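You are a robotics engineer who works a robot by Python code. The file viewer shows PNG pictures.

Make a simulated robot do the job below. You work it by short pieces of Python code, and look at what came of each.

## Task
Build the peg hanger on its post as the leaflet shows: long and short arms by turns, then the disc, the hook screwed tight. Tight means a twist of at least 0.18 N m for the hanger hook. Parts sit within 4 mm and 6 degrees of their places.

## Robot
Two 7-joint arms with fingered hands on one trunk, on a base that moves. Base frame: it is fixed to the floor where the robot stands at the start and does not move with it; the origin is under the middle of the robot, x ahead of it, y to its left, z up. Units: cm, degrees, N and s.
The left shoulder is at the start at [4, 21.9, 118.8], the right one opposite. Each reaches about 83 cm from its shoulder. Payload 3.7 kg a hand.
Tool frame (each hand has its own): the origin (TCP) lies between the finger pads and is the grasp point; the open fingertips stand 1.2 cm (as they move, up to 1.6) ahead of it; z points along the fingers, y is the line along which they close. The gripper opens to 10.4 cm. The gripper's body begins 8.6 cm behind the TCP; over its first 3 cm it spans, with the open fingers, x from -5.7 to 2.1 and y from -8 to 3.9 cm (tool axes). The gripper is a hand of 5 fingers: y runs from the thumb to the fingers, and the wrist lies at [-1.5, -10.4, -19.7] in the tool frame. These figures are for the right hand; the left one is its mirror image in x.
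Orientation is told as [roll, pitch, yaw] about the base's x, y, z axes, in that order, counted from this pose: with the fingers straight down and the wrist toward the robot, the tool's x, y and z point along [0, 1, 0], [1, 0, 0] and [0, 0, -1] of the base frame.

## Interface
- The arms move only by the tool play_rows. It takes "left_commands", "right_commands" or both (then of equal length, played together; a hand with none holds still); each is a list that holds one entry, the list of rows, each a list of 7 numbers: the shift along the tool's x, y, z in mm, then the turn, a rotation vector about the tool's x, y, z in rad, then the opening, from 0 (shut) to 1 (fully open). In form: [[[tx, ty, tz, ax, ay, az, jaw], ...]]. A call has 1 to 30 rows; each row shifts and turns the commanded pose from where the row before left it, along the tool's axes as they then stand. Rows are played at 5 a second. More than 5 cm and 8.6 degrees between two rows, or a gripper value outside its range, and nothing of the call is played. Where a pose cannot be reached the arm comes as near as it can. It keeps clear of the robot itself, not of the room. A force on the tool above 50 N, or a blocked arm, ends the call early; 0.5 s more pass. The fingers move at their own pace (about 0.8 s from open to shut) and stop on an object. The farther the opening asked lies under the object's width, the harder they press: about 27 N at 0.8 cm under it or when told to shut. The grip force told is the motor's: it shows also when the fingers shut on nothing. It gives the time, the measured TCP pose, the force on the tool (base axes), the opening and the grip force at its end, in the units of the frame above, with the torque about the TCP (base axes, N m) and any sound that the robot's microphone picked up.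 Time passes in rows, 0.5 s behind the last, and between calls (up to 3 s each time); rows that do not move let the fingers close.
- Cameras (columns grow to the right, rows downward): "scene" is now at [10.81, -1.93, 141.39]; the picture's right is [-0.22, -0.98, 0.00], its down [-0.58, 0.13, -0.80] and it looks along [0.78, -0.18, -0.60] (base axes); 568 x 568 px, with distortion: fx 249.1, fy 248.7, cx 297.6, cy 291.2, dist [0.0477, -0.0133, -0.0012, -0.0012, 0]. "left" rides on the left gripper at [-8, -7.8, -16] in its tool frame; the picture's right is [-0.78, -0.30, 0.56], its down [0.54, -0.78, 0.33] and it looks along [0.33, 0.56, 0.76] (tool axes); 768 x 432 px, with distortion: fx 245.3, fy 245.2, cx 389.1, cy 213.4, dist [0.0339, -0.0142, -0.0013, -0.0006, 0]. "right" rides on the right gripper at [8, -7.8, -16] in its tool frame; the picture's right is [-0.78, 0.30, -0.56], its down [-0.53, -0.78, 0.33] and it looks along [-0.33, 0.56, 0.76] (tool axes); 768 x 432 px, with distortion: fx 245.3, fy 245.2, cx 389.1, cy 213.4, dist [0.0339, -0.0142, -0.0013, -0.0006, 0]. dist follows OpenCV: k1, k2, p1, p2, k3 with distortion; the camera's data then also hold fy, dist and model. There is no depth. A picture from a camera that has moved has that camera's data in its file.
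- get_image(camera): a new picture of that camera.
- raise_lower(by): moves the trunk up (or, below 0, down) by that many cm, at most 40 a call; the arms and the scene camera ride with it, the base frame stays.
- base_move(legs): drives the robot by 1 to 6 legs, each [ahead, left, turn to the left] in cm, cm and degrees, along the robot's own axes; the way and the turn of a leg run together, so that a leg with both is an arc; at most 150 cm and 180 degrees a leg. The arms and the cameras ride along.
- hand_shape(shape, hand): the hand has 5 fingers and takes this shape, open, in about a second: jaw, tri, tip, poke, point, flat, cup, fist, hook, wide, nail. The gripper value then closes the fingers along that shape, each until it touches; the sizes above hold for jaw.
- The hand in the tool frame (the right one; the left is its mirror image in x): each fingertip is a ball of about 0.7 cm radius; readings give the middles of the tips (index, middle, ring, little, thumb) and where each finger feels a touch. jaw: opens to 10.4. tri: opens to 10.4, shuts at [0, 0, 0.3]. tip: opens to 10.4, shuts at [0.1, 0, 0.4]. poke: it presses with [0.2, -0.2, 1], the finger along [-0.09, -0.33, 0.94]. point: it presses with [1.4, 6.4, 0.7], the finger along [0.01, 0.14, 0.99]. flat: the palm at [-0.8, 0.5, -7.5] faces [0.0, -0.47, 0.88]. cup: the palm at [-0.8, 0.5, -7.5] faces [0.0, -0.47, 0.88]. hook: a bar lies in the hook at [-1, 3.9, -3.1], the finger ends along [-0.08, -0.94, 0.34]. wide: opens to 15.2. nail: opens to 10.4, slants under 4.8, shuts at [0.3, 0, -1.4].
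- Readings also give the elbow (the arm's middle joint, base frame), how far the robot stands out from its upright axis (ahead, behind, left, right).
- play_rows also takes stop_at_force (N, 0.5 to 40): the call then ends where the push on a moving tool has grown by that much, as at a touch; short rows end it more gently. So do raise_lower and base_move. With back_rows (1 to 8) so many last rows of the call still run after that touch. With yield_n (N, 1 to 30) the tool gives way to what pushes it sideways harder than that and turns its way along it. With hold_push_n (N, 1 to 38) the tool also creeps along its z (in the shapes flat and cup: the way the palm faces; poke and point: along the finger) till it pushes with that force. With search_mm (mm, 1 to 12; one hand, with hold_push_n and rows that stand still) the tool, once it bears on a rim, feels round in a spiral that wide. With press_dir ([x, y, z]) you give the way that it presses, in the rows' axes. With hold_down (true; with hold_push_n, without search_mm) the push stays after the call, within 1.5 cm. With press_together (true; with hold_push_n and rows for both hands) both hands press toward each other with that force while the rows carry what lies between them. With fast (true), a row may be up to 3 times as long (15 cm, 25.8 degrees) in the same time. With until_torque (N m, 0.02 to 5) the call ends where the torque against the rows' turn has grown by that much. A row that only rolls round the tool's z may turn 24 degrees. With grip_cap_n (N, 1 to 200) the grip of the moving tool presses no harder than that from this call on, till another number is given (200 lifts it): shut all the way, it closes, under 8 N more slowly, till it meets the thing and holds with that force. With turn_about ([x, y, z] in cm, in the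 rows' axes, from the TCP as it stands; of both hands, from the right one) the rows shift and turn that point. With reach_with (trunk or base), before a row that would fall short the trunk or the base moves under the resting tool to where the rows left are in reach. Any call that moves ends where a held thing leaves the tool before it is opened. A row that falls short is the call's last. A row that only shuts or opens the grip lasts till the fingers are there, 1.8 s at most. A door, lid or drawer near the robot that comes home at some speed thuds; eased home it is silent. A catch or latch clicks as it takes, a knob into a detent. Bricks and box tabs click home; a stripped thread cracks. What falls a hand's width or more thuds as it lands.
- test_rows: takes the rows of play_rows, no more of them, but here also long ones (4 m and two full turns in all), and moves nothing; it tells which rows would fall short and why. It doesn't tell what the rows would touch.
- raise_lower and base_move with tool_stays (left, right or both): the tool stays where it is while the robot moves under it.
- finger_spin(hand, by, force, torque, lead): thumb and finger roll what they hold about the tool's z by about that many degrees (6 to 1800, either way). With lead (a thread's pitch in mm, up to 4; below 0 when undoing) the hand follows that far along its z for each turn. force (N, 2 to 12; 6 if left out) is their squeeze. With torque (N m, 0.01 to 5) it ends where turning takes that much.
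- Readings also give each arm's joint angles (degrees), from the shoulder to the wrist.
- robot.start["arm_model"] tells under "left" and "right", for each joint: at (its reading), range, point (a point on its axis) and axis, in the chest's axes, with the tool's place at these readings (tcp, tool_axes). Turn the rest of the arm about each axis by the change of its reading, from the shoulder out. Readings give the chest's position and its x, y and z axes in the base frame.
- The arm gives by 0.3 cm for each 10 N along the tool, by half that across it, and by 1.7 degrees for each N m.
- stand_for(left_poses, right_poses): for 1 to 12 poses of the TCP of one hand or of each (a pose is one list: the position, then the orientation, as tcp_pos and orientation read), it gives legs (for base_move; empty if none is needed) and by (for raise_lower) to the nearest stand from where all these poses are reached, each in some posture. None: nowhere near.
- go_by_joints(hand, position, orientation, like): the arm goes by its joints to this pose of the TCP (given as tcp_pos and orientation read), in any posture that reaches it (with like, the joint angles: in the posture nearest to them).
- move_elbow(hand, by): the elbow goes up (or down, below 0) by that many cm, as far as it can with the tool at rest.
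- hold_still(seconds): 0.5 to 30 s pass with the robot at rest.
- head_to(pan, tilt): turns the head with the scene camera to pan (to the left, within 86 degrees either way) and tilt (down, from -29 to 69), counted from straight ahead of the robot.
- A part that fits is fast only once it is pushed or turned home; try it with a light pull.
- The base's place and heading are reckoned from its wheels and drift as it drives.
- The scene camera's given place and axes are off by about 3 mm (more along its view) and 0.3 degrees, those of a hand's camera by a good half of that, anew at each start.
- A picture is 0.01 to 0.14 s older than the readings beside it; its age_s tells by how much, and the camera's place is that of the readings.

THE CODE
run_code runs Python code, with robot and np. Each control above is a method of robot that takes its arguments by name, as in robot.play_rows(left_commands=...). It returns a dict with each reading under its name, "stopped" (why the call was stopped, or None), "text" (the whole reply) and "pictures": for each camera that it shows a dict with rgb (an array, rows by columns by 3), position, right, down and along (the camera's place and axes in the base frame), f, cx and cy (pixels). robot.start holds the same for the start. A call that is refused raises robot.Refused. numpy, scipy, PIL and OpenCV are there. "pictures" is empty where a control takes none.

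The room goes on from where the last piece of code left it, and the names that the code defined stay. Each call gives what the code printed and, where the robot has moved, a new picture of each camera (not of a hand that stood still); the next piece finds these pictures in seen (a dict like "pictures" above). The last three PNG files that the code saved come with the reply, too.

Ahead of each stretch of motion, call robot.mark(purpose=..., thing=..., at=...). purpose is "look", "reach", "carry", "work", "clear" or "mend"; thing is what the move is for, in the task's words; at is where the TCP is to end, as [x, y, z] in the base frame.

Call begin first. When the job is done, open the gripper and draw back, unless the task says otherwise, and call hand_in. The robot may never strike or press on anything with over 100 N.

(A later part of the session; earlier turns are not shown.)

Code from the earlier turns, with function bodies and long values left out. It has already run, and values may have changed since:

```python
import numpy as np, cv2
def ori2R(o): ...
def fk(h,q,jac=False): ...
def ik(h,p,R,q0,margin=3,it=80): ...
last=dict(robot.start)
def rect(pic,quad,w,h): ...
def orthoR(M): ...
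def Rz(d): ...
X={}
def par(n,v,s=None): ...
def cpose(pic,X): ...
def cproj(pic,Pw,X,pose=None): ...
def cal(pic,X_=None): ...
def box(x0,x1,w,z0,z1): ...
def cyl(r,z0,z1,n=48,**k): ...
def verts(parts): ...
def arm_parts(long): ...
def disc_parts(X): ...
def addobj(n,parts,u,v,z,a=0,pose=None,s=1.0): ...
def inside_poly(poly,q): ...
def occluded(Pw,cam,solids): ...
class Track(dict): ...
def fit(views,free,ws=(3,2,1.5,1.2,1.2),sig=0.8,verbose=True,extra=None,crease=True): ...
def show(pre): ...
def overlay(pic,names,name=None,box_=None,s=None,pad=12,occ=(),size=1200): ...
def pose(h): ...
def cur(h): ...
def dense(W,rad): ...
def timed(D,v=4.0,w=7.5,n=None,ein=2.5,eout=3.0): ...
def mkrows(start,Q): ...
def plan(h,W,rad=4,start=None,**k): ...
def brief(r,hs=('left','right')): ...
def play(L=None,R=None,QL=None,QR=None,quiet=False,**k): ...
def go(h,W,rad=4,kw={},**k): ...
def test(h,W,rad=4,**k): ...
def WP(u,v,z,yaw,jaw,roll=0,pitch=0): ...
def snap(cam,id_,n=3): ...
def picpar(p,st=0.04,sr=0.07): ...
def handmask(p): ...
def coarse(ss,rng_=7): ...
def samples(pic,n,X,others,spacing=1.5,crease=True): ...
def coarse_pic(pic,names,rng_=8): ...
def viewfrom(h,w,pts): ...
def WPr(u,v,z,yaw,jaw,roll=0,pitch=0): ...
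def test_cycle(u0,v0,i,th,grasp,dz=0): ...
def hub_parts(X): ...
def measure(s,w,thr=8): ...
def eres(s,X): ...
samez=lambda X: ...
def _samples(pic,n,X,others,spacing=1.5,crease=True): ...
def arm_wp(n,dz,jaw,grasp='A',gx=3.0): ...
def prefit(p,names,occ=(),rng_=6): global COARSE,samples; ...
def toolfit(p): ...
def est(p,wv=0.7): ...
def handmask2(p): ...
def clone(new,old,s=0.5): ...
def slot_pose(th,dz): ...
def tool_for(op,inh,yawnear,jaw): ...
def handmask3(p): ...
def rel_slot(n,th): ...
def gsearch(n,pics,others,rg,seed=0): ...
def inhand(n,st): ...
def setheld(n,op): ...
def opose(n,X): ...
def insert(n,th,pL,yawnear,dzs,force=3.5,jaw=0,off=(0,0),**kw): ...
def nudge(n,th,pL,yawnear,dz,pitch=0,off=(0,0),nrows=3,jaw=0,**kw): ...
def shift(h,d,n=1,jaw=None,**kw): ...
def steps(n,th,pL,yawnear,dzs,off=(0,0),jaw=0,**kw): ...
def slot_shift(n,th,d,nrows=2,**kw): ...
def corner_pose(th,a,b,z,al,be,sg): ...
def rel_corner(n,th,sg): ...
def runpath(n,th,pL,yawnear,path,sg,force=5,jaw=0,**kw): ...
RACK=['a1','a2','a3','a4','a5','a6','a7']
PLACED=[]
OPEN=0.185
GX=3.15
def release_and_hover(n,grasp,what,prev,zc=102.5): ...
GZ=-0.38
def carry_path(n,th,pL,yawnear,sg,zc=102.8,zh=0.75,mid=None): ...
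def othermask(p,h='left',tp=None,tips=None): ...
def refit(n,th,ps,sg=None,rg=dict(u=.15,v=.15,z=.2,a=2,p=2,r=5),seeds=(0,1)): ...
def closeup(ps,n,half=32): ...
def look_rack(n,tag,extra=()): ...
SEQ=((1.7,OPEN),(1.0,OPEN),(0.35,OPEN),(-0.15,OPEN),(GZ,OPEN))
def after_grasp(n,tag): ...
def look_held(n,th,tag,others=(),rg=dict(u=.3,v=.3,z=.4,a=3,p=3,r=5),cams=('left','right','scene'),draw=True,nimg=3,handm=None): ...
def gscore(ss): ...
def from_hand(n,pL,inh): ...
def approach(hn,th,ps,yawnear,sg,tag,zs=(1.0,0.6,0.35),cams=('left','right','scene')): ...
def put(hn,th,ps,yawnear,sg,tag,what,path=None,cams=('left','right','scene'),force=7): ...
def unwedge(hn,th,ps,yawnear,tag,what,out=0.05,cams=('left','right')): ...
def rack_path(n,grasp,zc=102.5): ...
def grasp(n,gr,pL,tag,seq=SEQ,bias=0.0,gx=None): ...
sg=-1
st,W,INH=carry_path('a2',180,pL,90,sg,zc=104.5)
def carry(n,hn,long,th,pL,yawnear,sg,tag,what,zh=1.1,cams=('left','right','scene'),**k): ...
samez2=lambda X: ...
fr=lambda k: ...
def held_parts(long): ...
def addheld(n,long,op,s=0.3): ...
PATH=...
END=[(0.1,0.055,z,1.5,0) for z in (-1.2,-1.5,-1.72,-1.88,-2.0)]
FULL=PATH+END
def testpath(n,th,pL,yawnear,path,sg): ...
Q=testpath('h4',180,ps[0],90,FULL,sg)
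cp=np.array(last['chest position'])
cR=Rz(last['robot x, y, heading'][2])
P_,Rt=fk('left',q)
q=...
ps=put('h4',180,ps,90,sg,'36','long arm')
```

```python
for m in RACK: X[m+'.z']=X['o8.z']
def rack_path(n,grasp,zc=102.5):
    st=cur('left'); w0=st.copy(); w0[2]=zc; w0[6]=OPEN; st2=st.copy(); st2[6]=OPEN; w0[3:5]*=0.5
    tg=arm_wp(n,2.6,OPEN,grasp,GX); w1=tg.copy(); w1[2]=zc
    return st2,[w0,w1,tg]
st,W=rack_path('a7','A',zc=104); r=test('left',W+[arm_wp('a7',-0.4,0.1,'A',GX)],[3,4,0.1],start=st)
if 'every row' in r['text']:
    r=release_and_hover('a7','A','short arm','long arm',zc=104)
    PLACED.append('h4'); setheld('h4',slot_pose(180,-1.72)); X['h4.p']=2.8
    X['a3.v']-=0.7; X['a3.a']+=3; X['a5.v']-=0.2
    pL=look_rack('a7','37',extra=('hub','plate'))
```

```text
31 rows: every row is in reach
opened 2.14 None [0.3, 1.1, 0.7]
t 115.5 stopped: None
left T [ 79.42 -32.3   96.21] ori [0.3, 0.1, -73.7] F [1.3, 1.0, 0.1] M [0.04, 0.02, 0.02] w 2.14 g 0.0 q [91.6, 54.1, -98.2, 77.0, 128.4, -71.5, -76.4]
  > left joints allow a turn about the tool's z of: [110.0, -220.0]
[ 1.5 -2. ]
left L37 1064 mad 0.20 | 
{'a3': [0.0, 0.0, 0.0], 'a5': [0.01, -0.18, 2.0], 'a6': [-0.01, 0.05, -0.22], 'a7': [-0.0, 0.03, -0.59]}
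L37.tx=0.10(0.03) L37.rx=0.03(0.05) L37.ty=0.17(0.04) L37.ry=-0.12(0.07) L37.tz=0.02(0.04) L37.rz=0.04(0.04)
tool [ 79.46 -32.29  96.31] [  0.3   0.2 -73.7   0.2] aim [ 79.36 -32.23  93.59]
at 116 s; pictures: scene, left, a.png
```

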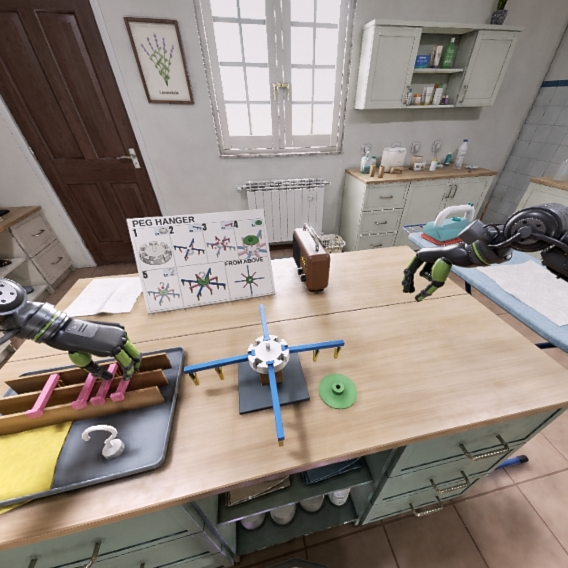

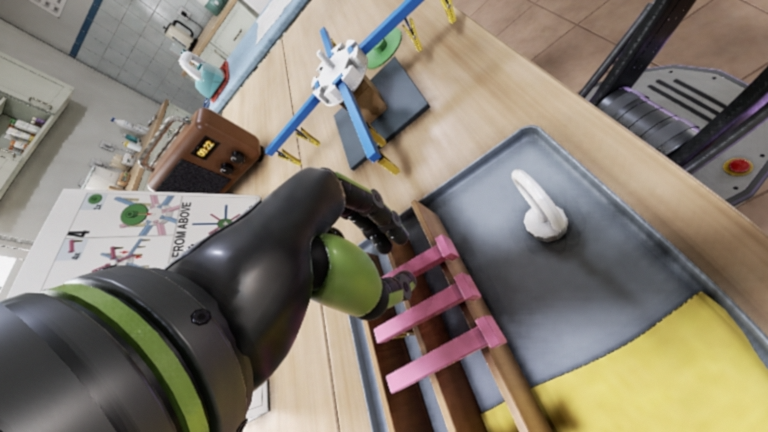

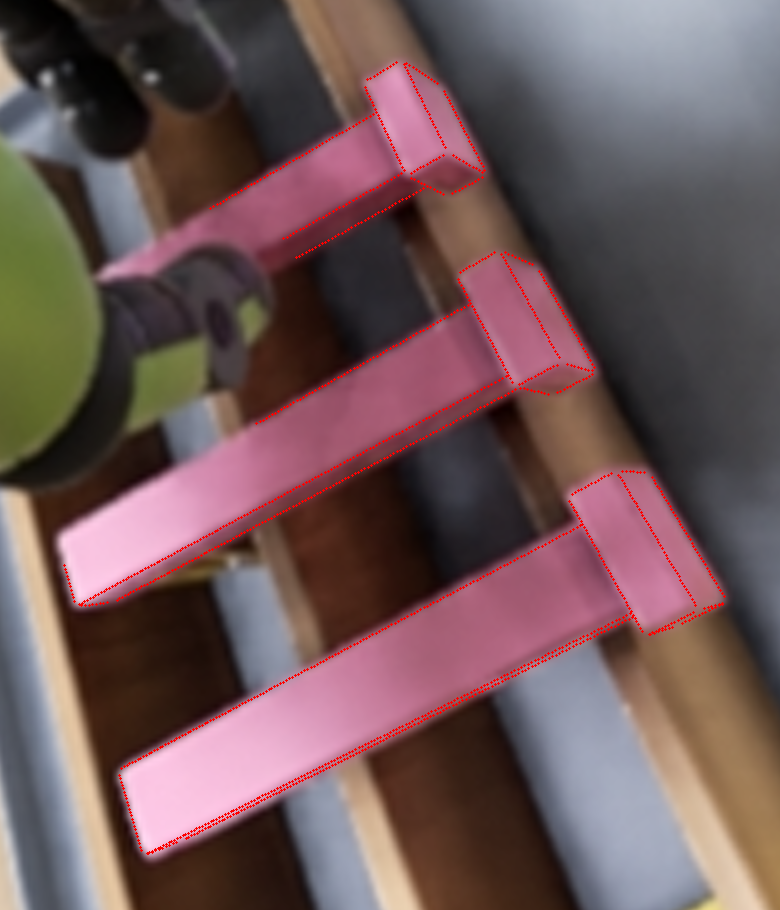

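```python
def grasp(n,gr,pL,tag,seq=SEQ,bias=0.0,gx=None,extra=()):
    st=est(pL,0.9); Q=np.array([arm_wp(n,dz,j,gr,gx or GX) for dz,j in seq])
    for q in Q: q[:3]+=ori2R(q[3:6])[:,1]*bias
    r=play(L=mkrows(st,Q),QL=Q,stop_at_force=6)
    if r['stopped']: return None
    p=snap('left','L'+tag+'o',2); picpar(p,0.1,0.12); handmask(p); prefit(p,RACK+list(extra),PLACED); st=est(p,0.8)
    dz=st[2]-Q[-1][2]; print('depth short by',round(dz,2))
    rows=[[0,0,0,0,0,0,0.0]]
    if dz>0.14 and not r.get('left_touch'): rows=[[0,0,float(min(dz,0.45)*10),0,0,0,seq[-1][1]]]+rows
    r=play(L=rows,grip_cap_n=20)
    return after_grasp(n,tag)
SEQ=((1.9,OPEN),(1.1,OPEN),(0.4,OPEN),(-0.12,OPEN),(GZ,OPEN))
pL=grasp('a7','A',pL,'38',seq=SEQ,bias=0.1,extra=('hub','plate'))
if pL:
  for sg in (1,-1):
    st,W,INH=carry_path('a7',45,pL,-45,sg,zc=104,zh=1.1); test('left',W+[tool_for(slot_pose(45,-1.9),INH,-45,0)],[2.5,2.5,0.1],start=st)
```

```text
t 117.2 stopped: None
left T [ 79.23 -32.38  93.09] ori [0.2, 0.1, -74.3] F [-0.1, -0.4, -0.6] M [-0.02, 0.0, -0.02] w 2.14 g 0.1 q [87.6, 53.5, -97.9, 76.0, 127.7, -69.3, -79.1]
  > left joints allow a turn about the tool's z of: [110.0, -220.0]
depth short by -0.05
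t 118.3 stopped: None
left T [ 79.21 -32.34  93.1 ] ori [0.2, 0.1, -74.2] F [0.2, -0.1, -0.2] M [0.0, -0.02, -0.03] w 1.03 g 19.7 q [87.6, 53.6, -97.9, 76.0, 127.7, -69.3, -79.1]
  > left_mean force: [-0.08, -0.04, 0.27]
  > left_touch: [[-0.82, 0.5, 0.27], [0.75, 0.49, 0.26], -, -, [0.02, -0.76, 0.19]]
  > right_mean force: [0.04, -0.06, 0.01]
  > left joints allow a turn about the tool's z of: [110.0, -220.0]
[ 3. -2.]
(725, 795)
left L38 108 mad 0.18 | 
tool [ 79.32 -32.26  93.19] in hand [-3.08  0.08 -0.41] yaw -0.6
16 rows: every row is in reach
16 rows: every row is in reach
at 118 s; pictures: scene, left, a.png
```

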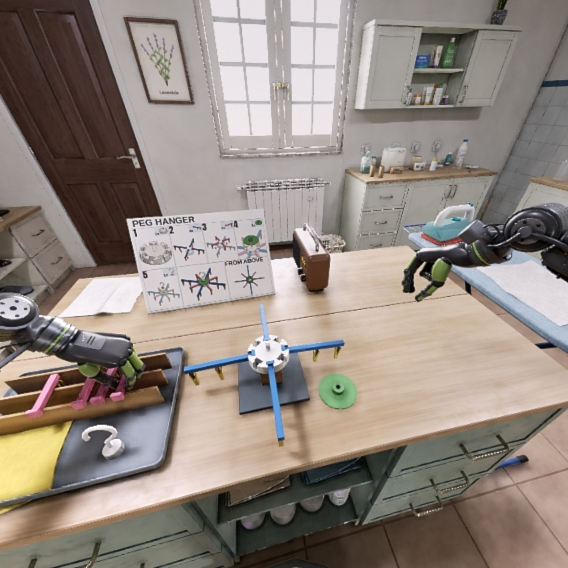

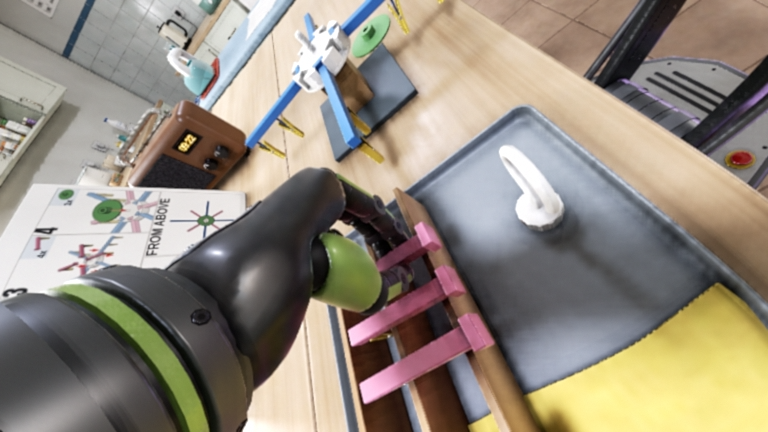

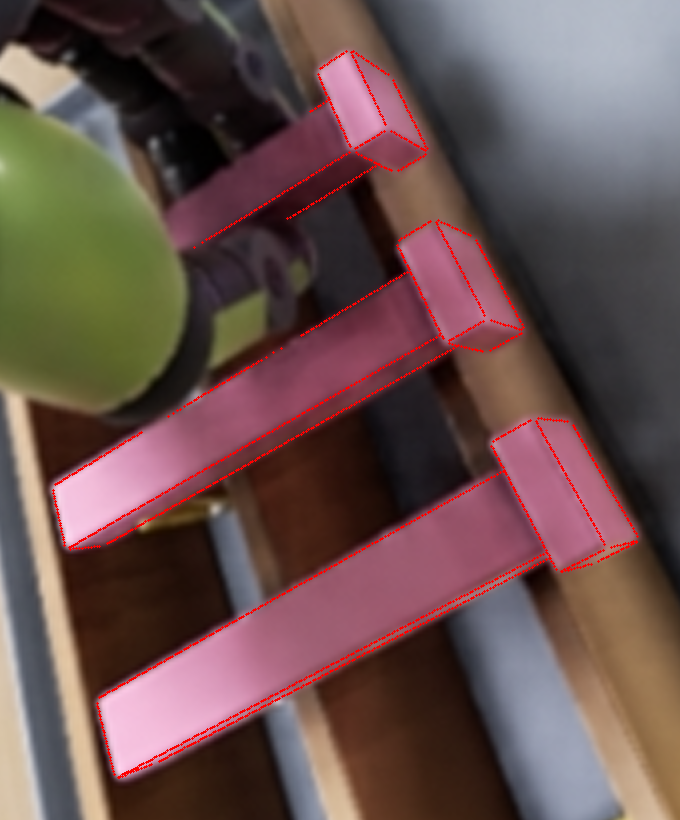

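```python
sg=-1
ps=carry('a7','h5',0,45,pL,-45,sg,'39','short arm',zc=103.5)
```

```text
14 rows
t 122.2 stopped: None
left T [ 82.67 -59.    99.32] ori [15.3, 10.2, -26.3] F [0.2, -0.5, 0.7] M [0.01, 0.0, -0.03] w 0.77 g 20.0 q [111.1, 12.9, -115.7, 88.6, 84.3, -53.4, 30.9]
  > left_touch: [[-0.86, 0.55, 0.24], [0.91, 0.48, 0.34], -, -, [-0.08, -0.68, 0.15]]
  > left joints allow a turn about the tool's z of: [90.0, -120.0]
(1375, 1644) (1644, 1646)
left L39 1326 mad 0.19 | right R39 1220 mad 0.15 | scene S39 560 mad 0.20 | 
h5: head bottom radial -0.093 side -0.143 above 1.588; yaw 1.20 pitch -12.26 roll 14.25
h5.u=80.56(0.02) h5.v=-61.40(0.02) h5.z=99.39(0.03) h5.a=45.26(0.22) h5.p=-12.26(0.45) h5.r=14.25(0.77)
corner a,b,z [ 0.043 -0.057  1.255]
in hand [-3.09  0.08 -0.73]
at 122 s; pictures: scene, left, a.png, b.png, c.png
```

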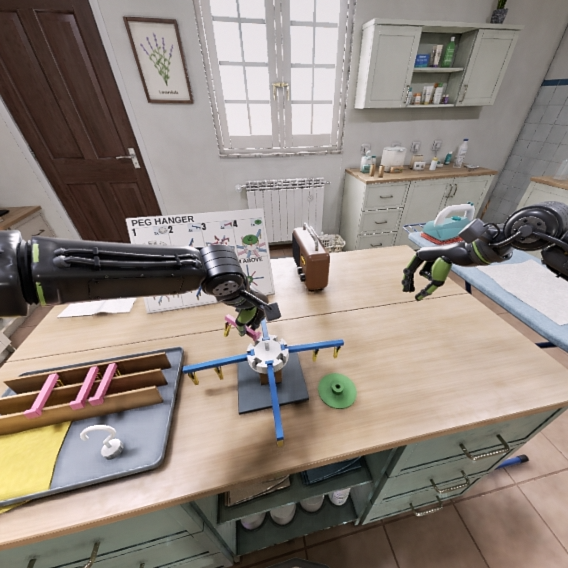

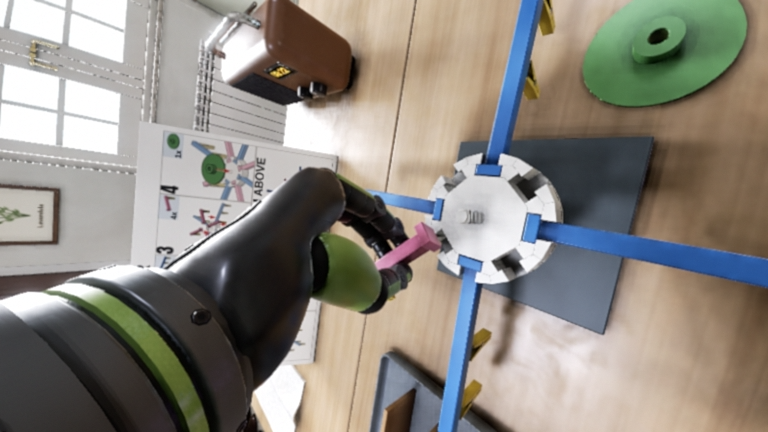

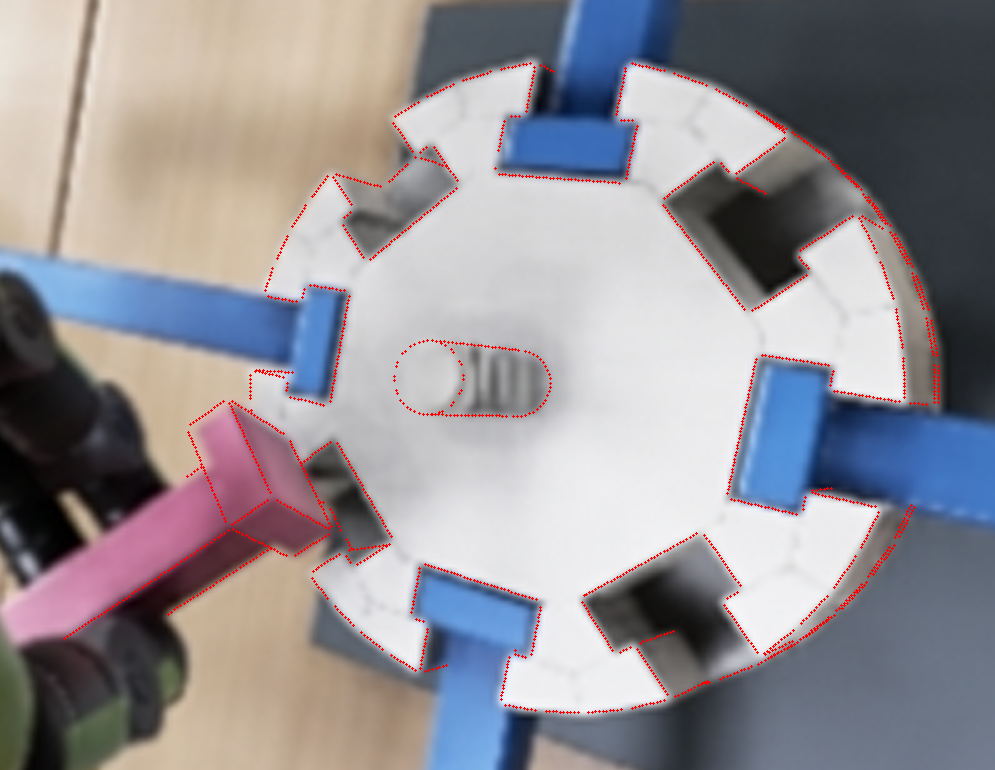

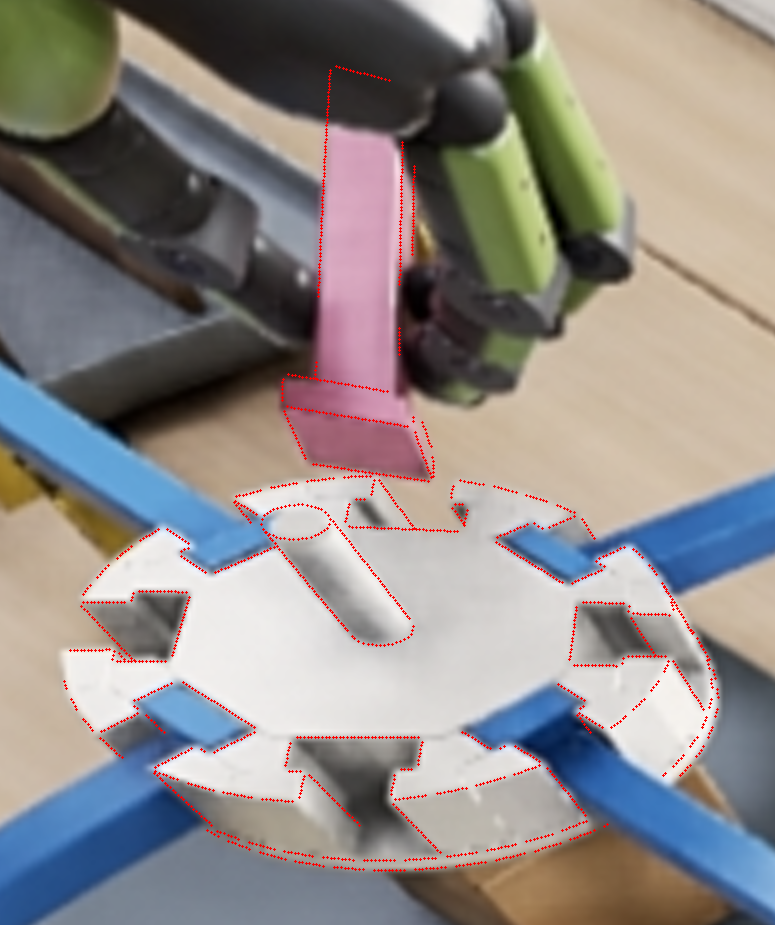

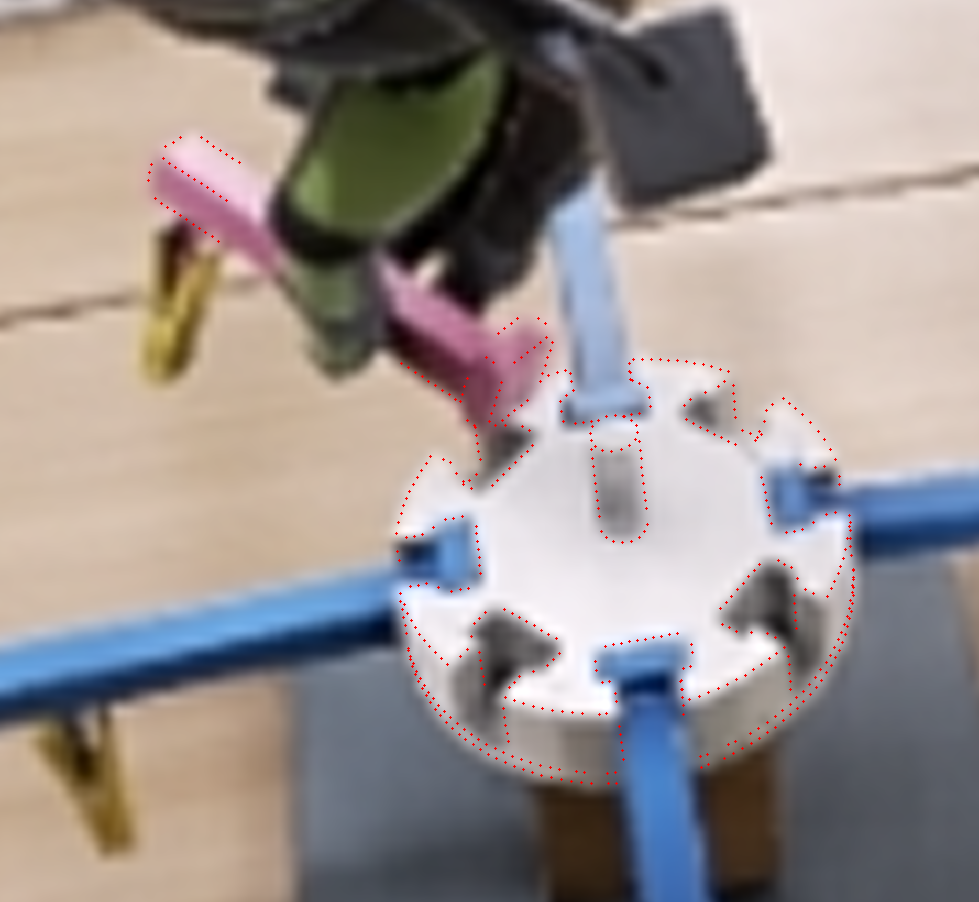

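```python
def finish(hn,th,ps,yawnear,sg,tag,what,cams=('left','right','scene')):
    robot.mark(purpose='work',thing=what,at=tool_for(slot_pose(th,-1.8),inhand(hn,est(ps[0])),yawnear,0)[:3].round(1).tolist())
    ps=approach(hn,th,ps,yawnear,sg,tag+'a',zs=(0.9,0.55,0.35),cams=cams)
    c=rel_corner(hn,th,sg); b,e=rel_slot(hn,th)
    if abs(c[0]-0.2)>0.25 or abs(c[1]-0.2)>0.25 or not 0.12<c[2]<0.6 or abs(e[0])>2.5: print('NOT LINED UP'); return ps
    return put(hn,th,ps,yawnear,sg,tag+'b',what,cams=cams)
ps=finish('h5',45,ps,-45,sg,'40','short arm')
```

```text
t 123.3 stopped: None
left T [ 82.64 -58.48  98.62] ori [18.1, 6.0, -28.2] F [0.3, 0.1, 0.0] M [-0.03, -0.01, 0.03] w 0.77 g 19.2 q [112.0, 14.7, -118.6, 94.4, 75.2, -48.8, 37.5]
  > left_touch: [[-0.87, 0.46, 0.32], [0.92, 0.48, 0.39], -, -, [0.02, -0.72, 0.2]]
  > left joints allow a turn about the tool's z of: [100.0, -130.0]
(1228, 1444) (1462, 1463)
left L40a 1430 mad 0.22 | right R40a 1184 mad 0.14 | scene S40a 507 mad 0.19 | 
h5: head bottom radial 0.263 side 0.221 above 0.620; yaw -0.39 pitch -14.31 roll 10.40
h5.u=80.47(0.02) h5.v=-60.87(0.02) h5.z=98.43(0.03) h5.a=43.66(0.28) h5.p=-14.31(0.48) h5.r=10.40(0.89)
corner a,b,z [0.372 0.3   0.333]
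in hand [-3.1   0.11 -0.69]
corner a,b,z [0.372 0.3   0.333]
h5: head bottom radial 0.263 side 0.221 above 0.620; yaw -0.39 pitch -14.31 roll 10.40
t 126.5 stopped: None
left T [ 82.55 -58.73  95.42] ori [5.3, -4.7, -29.5] F [1.8, 0.4, 2.2] M [-0.04, 0.0, 0.01] w 0.76 g 20.2 q [103.9, 24.4, -117.2, 97.4, 66.4, -33.7, 42.8]
  > left_touch: [[-0.87, 0.5, 0.27], [0.87, 0.49, 0.43], -, -, [-0.01, -0.67, 0.23]]
  > left joints allow a turn about the tool's z of: [10.0, -170.0]
predicted h5: head bottom radial -0.162 side 0.069 above -2.032; yaw -0.19 pitch -1.39 roll -0.45
(667, 735) (757, 758)
left L40b 1527 mad 0.19 | right R40b 1098 mad 0.15 | scene S40b 497 mad 0.18 | 
h5: head bottom radial -0.135 side -0.009 above -1.700; yaw 0.92 pitch 0.92 roll 1.40
h5.u=80.44(0.03) h5.v=-60.98(0.02) h5.z=96.16(0.03) h5.a=44.97(0.47) h5.p=0.92(0.67) h5.r=1.40(1.20)
at 126 s; pictures: scene, left, a.png, b.png, c.png
```

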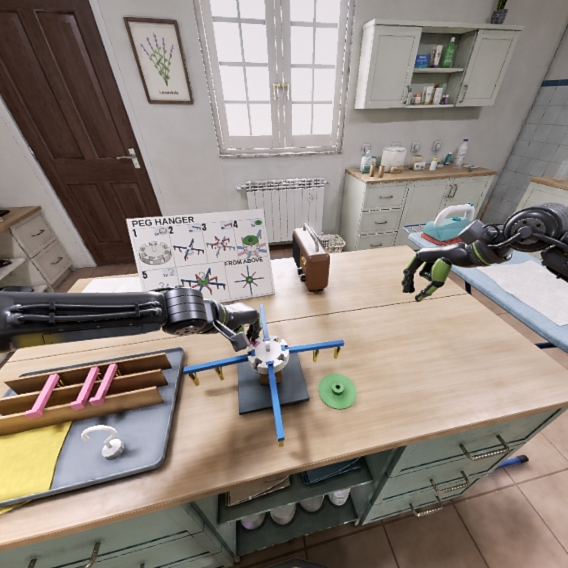

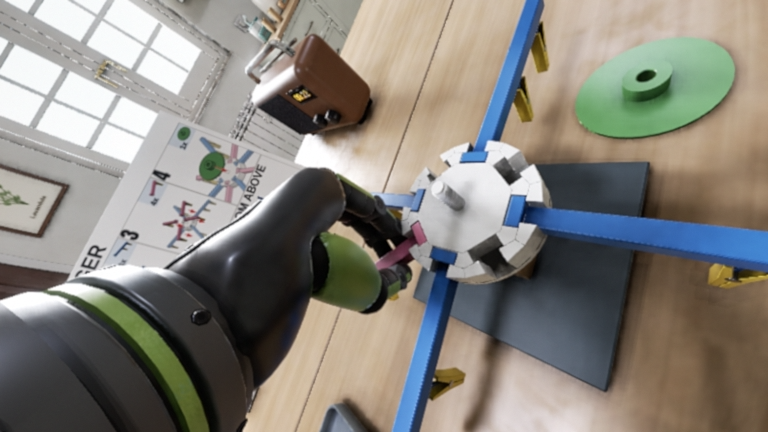

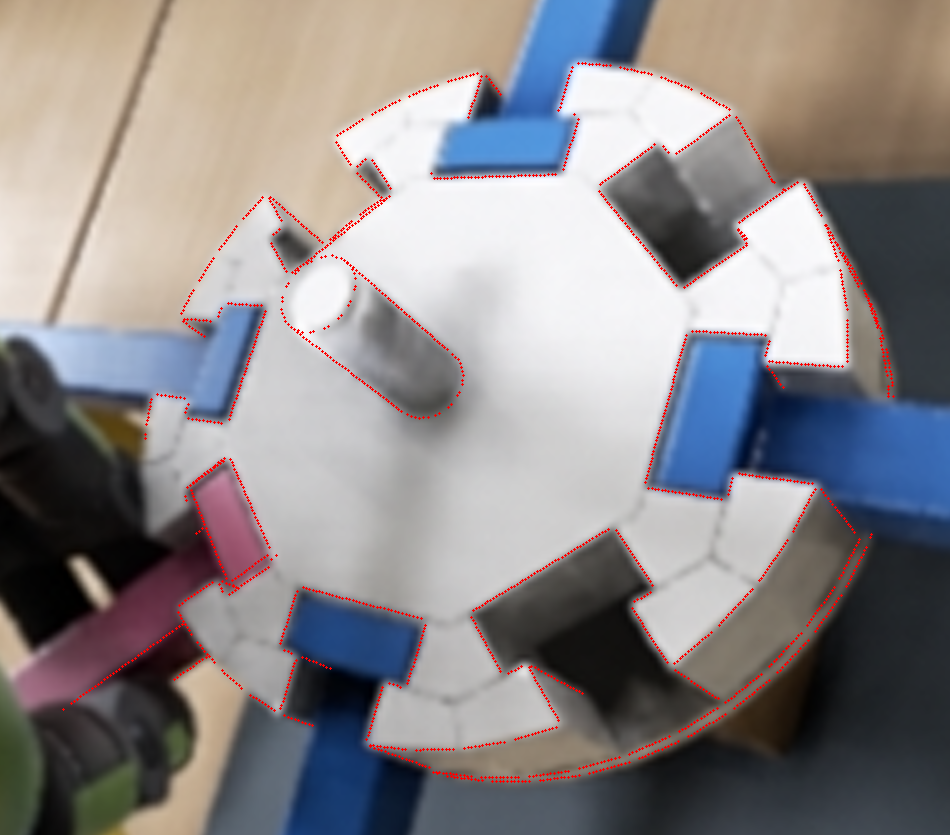

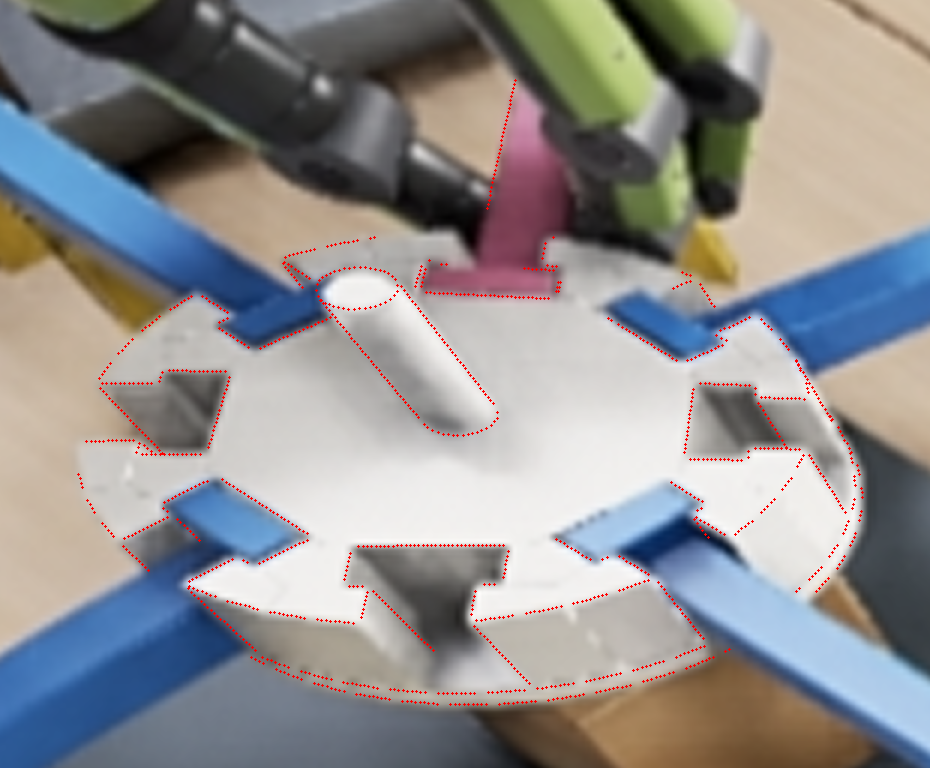

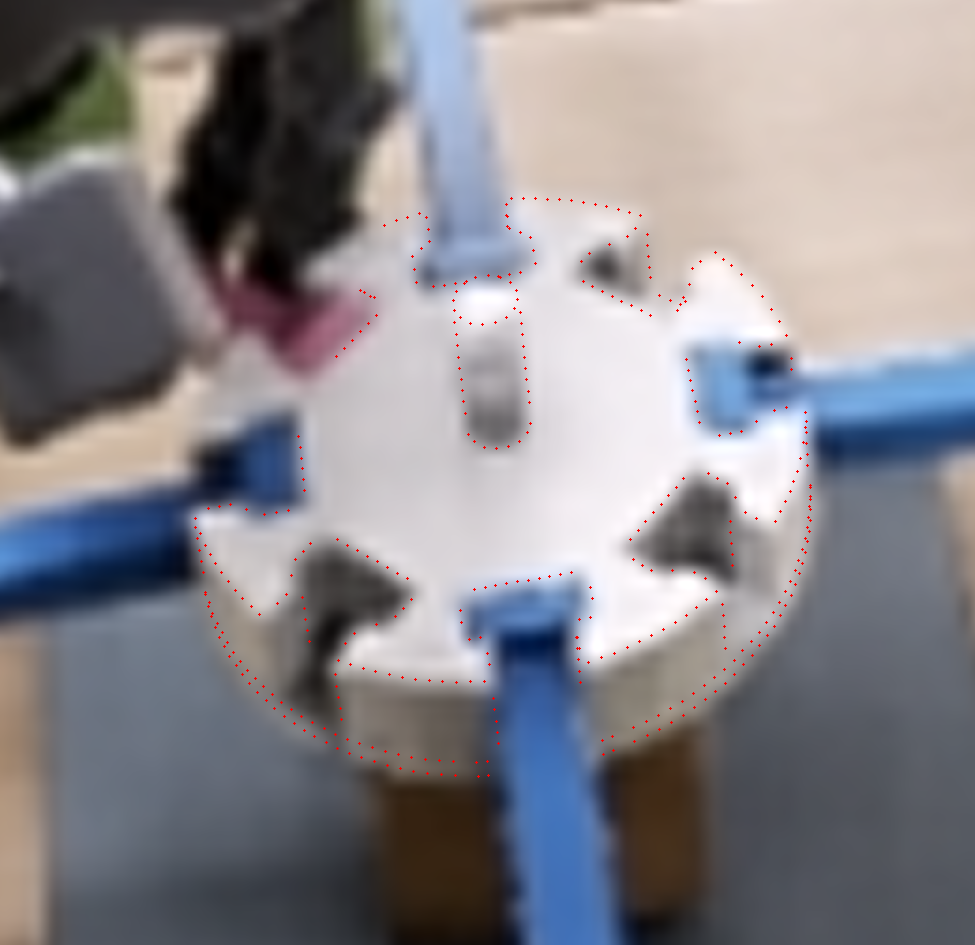

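```python
def next_pick(n,gr,prev_h,prev_th,tag,zc=102.5):
    st,W=rack_path(n,gr,zc=zc); r=test('left',W+[arm_wp(n,-0.4,0.1,gr,GX)],[3,4,0.1],start=st)
    if 'every row' not in r['text']: return None
    r=release_and_hover(n,gr,'short arm','short arm',zc=zc)
    PLACED.append(prev_h); setheld(prev_h,slot_pose(prev_th,-1.74)); X[prev_h+'.p']=2
    return look_rack(n,tag,extra=('hub','plate') if gr=='A' else ())
pL=next_pick('a6','A','h5',45,'41')
```

```text
14 rows: every row is in reach
opened 1.89 None [0.0, -0.9, 0.6]
t 131.6 stopped: None
left T [ 79.3  -28.49  96.2 ] ori [-0.2, 0.2, -71.6] F [0.4, -0.8, -0.1] M [0.02, -0.03, 0.01] w 1.86 g 0.0 q [92.1, 56.8, -98.4, 73.9, 129.2, -74.4, -78.8]
  > left joints allow a turn about the tool's z of: [100.0, -230.0]
[ 0.5 -1.5]
left L41 989 mad 0.20 | 
{'a3': [0.05, -0.11, 1.28], 'a5': [-0.04, -0.06, 0.73], 'a6': [-0.04, 0.02, -0.11]}
L41.tx=0.01(0.03) L41.rx=0.04(0.06) L41.ty=0.13(0.04) L41.ry=0.00(0.07) L41.tz=0.06(0.05) L41.rz=0.09(0.04)
tool [ 79.35 -28.5   96.28] [ -0.3   0.3 -71.3   0.2] aim [ 79.33 -28.63  93.59]
at 132 s; pictures: scene, left, a.png
```

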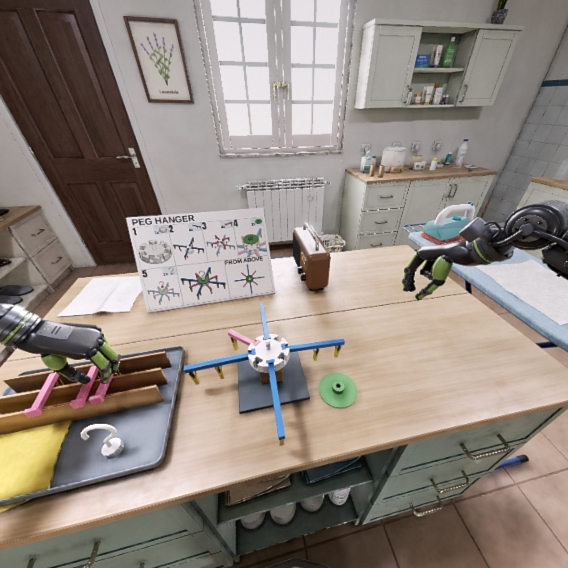

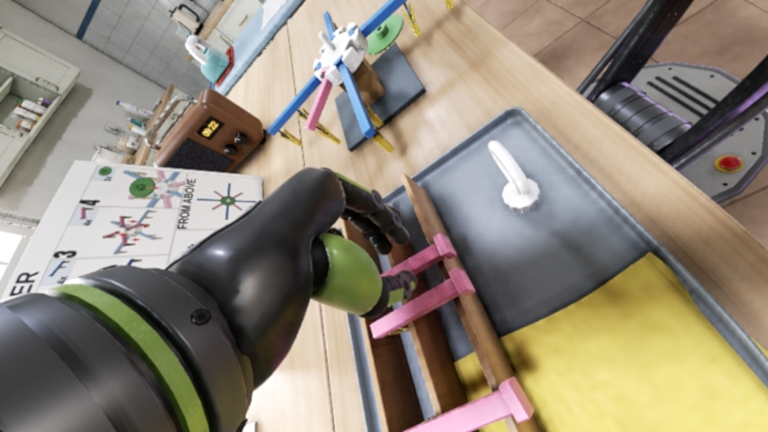

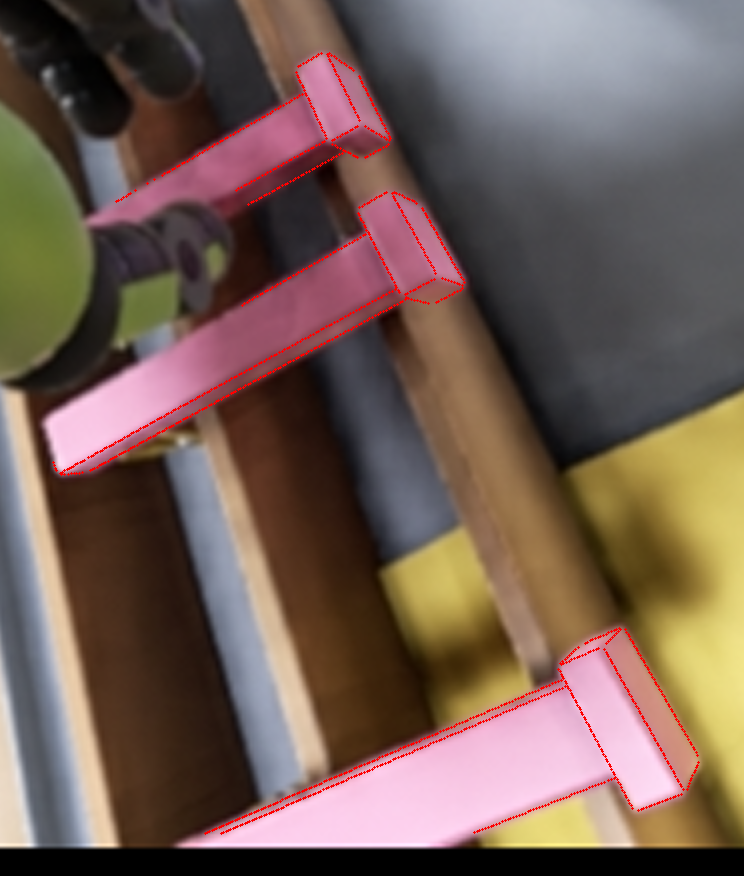

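```python
pL=grasp('a6','A',pL,'42',seq=SEQ,bias=0.15,extra=('hub','plate'))
def ok_to_carry(n,th,pL,yn,sg,zc):
    st,W,inh=carry_path(n,th,pL,yn,sg,zc=zc,zh=1.1); r=test('left',W+[tool_for(slot_pose(th,-1.9),inh,yn,0)],[2.5,2.5,0.1],start=st)
    return 'every row' in r['text'] and inh[0][2]<-0.15 and last['left_grasp_force']>12
if pL and ok_to_carry('a6',135,pL,45,sg,104.5):
    ps=carry('a6','h6',0,135,pL,45,sg,'43','short arm',zc=104.5)
```

```text
t 133.3 stopped: None
left T [ 79.25 -28.95  93.32] ori [0.1, -0.4, -71.9] F [0.2, 0.2, 0.4] M [0.01, -0.03, 0.02] w 1.86 g 0.1 q [88.0, 56.1, -98.6, 73.0, 129.6, -71.0, -82.2]
  > left joints allow a turn about the tool's z of: [100.0, -230.0]
depth short by 0.14
t 134.2 stopped: None
left T [ 79.26 -28.97  93.36] ori [0.1, -0.4, -72.0] F [-0.1, -0.4, 0.6] M [0.02, 0.02, -0.02] w 0.7 g 20.2 q [88.0, 56.1, -98.6, 73.0, 129.6, -71.0, -82.2]
  > left_mean force: [-0.11, 0.28, 0.28]
  > left_touch: [[-0.86, 0.59, 0.37], [0.92, 0.67, 0.44], -, -, [-0.04, -0.63, 0.38]]
  > right_mean force: [0.02, 0.04, -0.21]
  > left joints allow a turn about the tool's z of: [100.0, -230.0]
[ 1.5 -0.5]
(544, 829)
left L42 103 mad 0.18 | 
tool [ 79.36 -28.9   93.39] in hand [-3.11  0.14 -0.21] yaw -0.5
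27 rows: every row is in reach
23 rows
t 139.1 stopped: None
left T [ 73.65 -59.    99.52] ori [15.5, 9.5, 63.4] F [0.0, -0.1, -0.1] M [0.0, -0.01, -0.01] w 0.69 g 19.6 q [108.8, -1.0, -110.9, 82.5, 96.2, -98.9, 117.8]
  > left_touch: [[-0.79, 0.67, 0.35], [0.84, 0.57, 0.27], -, -, [0.08, -0.61, 0.21]]
  > left joints allow a turn about the tool's z of: [190.0, -50.0]
(927, 1274) (1249, 1250)
left L43 1187 mad 0.21 | right R43 1122 mad 0.14 | scene S43 481 mad 0.19 | 
h6: head bottom radial -0.199 side 0.037 above 1.292; yaw 0.53 pitch -13.48 roll 13.64
h6.u=76.15(0.01) h6.v=-60.95(0.04) h6.z=99.09(0.05) h6.a=134.58(0.42) h6.p=-13.48(0.59) h6.r=13.64(1.11)
corner a,b,z [-0.068  0.124  0.961]
in hand [-3.1   0.22 -0.38]
at 139 s; pictures: scene, left, a.png, b.png, c.png
```

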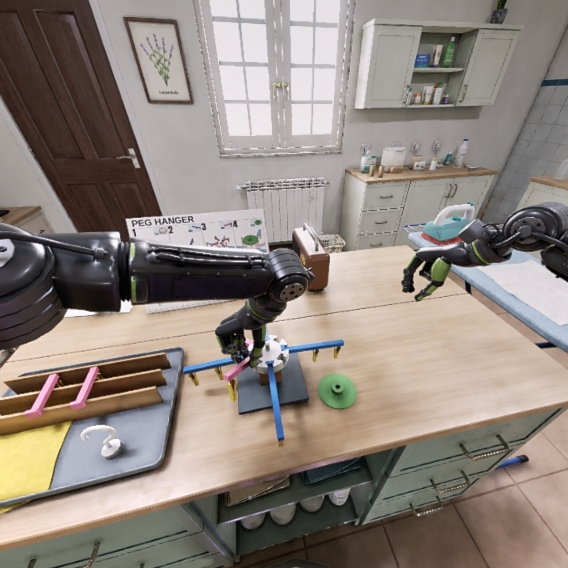

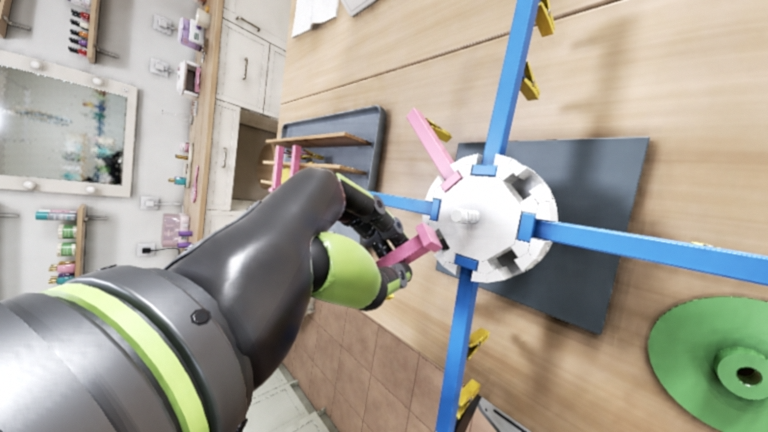

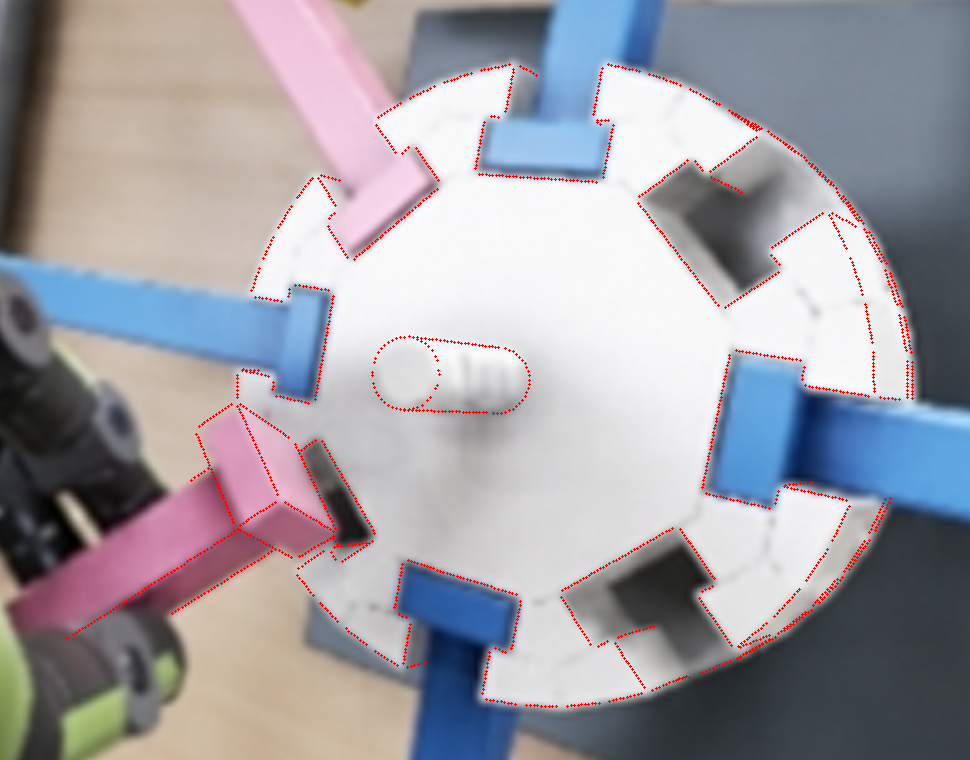

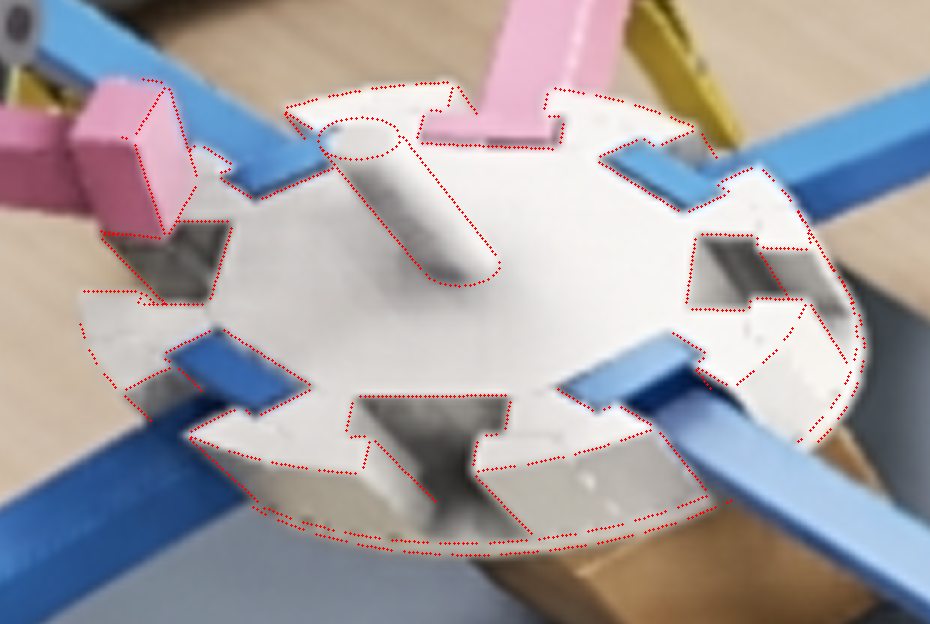

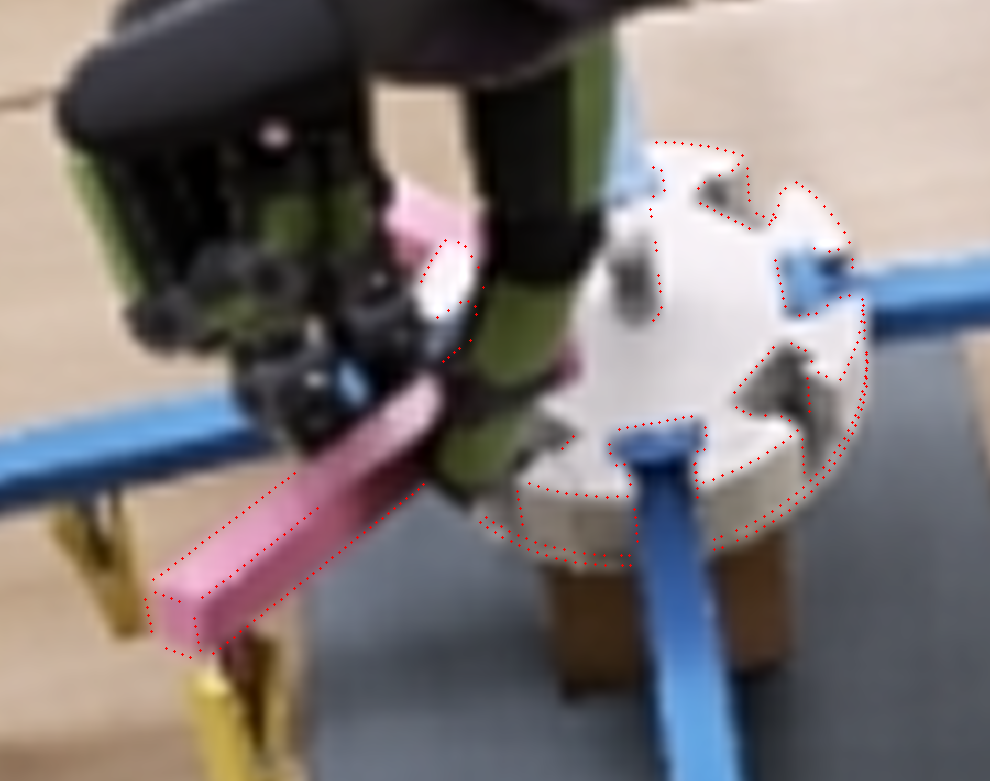

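```python
def finish(hn,th,ps,yawnear,sg,tag,what,cams=('left','right','scene')):
    robot.mark(purpose='work',thing=what,at=tool_for(slot_pose(th,-1.8),inhand(hn,est(ps[0])),yawnear,0)[:3].round(1).tolist())
    z0=rel_corner(hn,th,sg)[2]
    ps=approach(hn,th,ps,yawnear,sg,tag+'a',zs=(0.35+(z0-0.35)*0.65,0.35+(z0-0.35)*0.25,0.35),cams=cams)
    c=rel_corner(hn,th,sg); b,e=rel_slot(hn,th)
    if abs(c[0]-0.2)>0.25 or abs(c[1]-0.2)>0.25 or not 0.12<c[2]<0.6 or abs(e[0])>2.5: print('NOT LINED UP'); return ps
    return put(hn,th,ps,yawnear,sg,tag+'b',what,cams=cams)
ps=finish('h6',135,ps,45,sg,'44','short arm')
```

```text
corner a,b,z [-0.068  0.124  0.961]
t 140.5 stopped: None
left T [ 73.37 -58.78  98.98] ori [17.0, 5.6, 62.3] F [0.6, -0.1, -0.2] M [0.01, -0.02, -0.01] w 0.69 g 20.3 q [105.6, -2.0, -108.5, 83.3, 90.7, -103.9, 119.1]
  > left_touch: [[-0.75, 0.65, 0.22], [0.9, 0.55, 0.41], -, -, [0.05, -0.57, 0.27]]
  > left joints allow a turn about the tool's z of: [200.0, -50.0]
(1229, 1392) (1376, 1377)
left L44a 1252 mad 0.26 | right R44a 1100 mad 0.14 | scene S44a 458 mad 0.18 | 
h6: head bottom radial 0.282 side 0.103 above 0.532; yaw 0.99 pitch -16.79 roll 10.09
h6.u=75.77(0.01) h6.v=-60.75(0.04) h6.z=98.33(0.06) h6.a=135.04(0.45) h6.p=-16.79(0.58) h6.r=10.09(1.06)
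corner a,b,z [0.424 0.173 0.236]
in hand [-3.1   0.25 -0.23]
corner a,b,z [0.424 0.173 0.236]
h6: head bottom radial 0.282 side 0.103 above 0.532; yaw 0.99 pitch -16.79 roll 10.09
t 143.7 stopped: None
left T [ 73.31 -58.53  95.76] ori [2.1, -4.6, 59.6] F [1.4, 0.4, 1.4] M [0.02, -0.03, 0.02] w 0.67 g 19.9 q [105.0, -0.1, -113.1, 99.8, 75.8, -98.2, 140.0]
  > left_touch: [[-0.8, 0.61, 0.35], [0.9, 0.6, 0.32], -, -, [0.07, -0.7, 0.27]]
  > left joints allow a turn about the tool's z of: [100.0, -50.0]
predicted h6: head bottom radial 0.188 side -0.018 above -1.967; yaw 0.11 pitch -1.72 roll -0.08
(882, 952) (888, 891)
left L44b 1084 mad 0.23 | right R44b 1088 mad 0.15 | scene S44b 288 mad 0.16 | 
h6: head bottom radial -0.070 side -0.067 above -1.750; yaw -0.16 pitch 1.14 roll 0.86
h6.u=75.76(0.03) h6.v=-60.77(0.07) h6.z=96.11(0.08) h6.a=133.89(1.06) h6.p=1.14(1.81) h6.r=0.86(1.12)
at 144 s; pictures: scene, left, a.png, b.png, c.png
```

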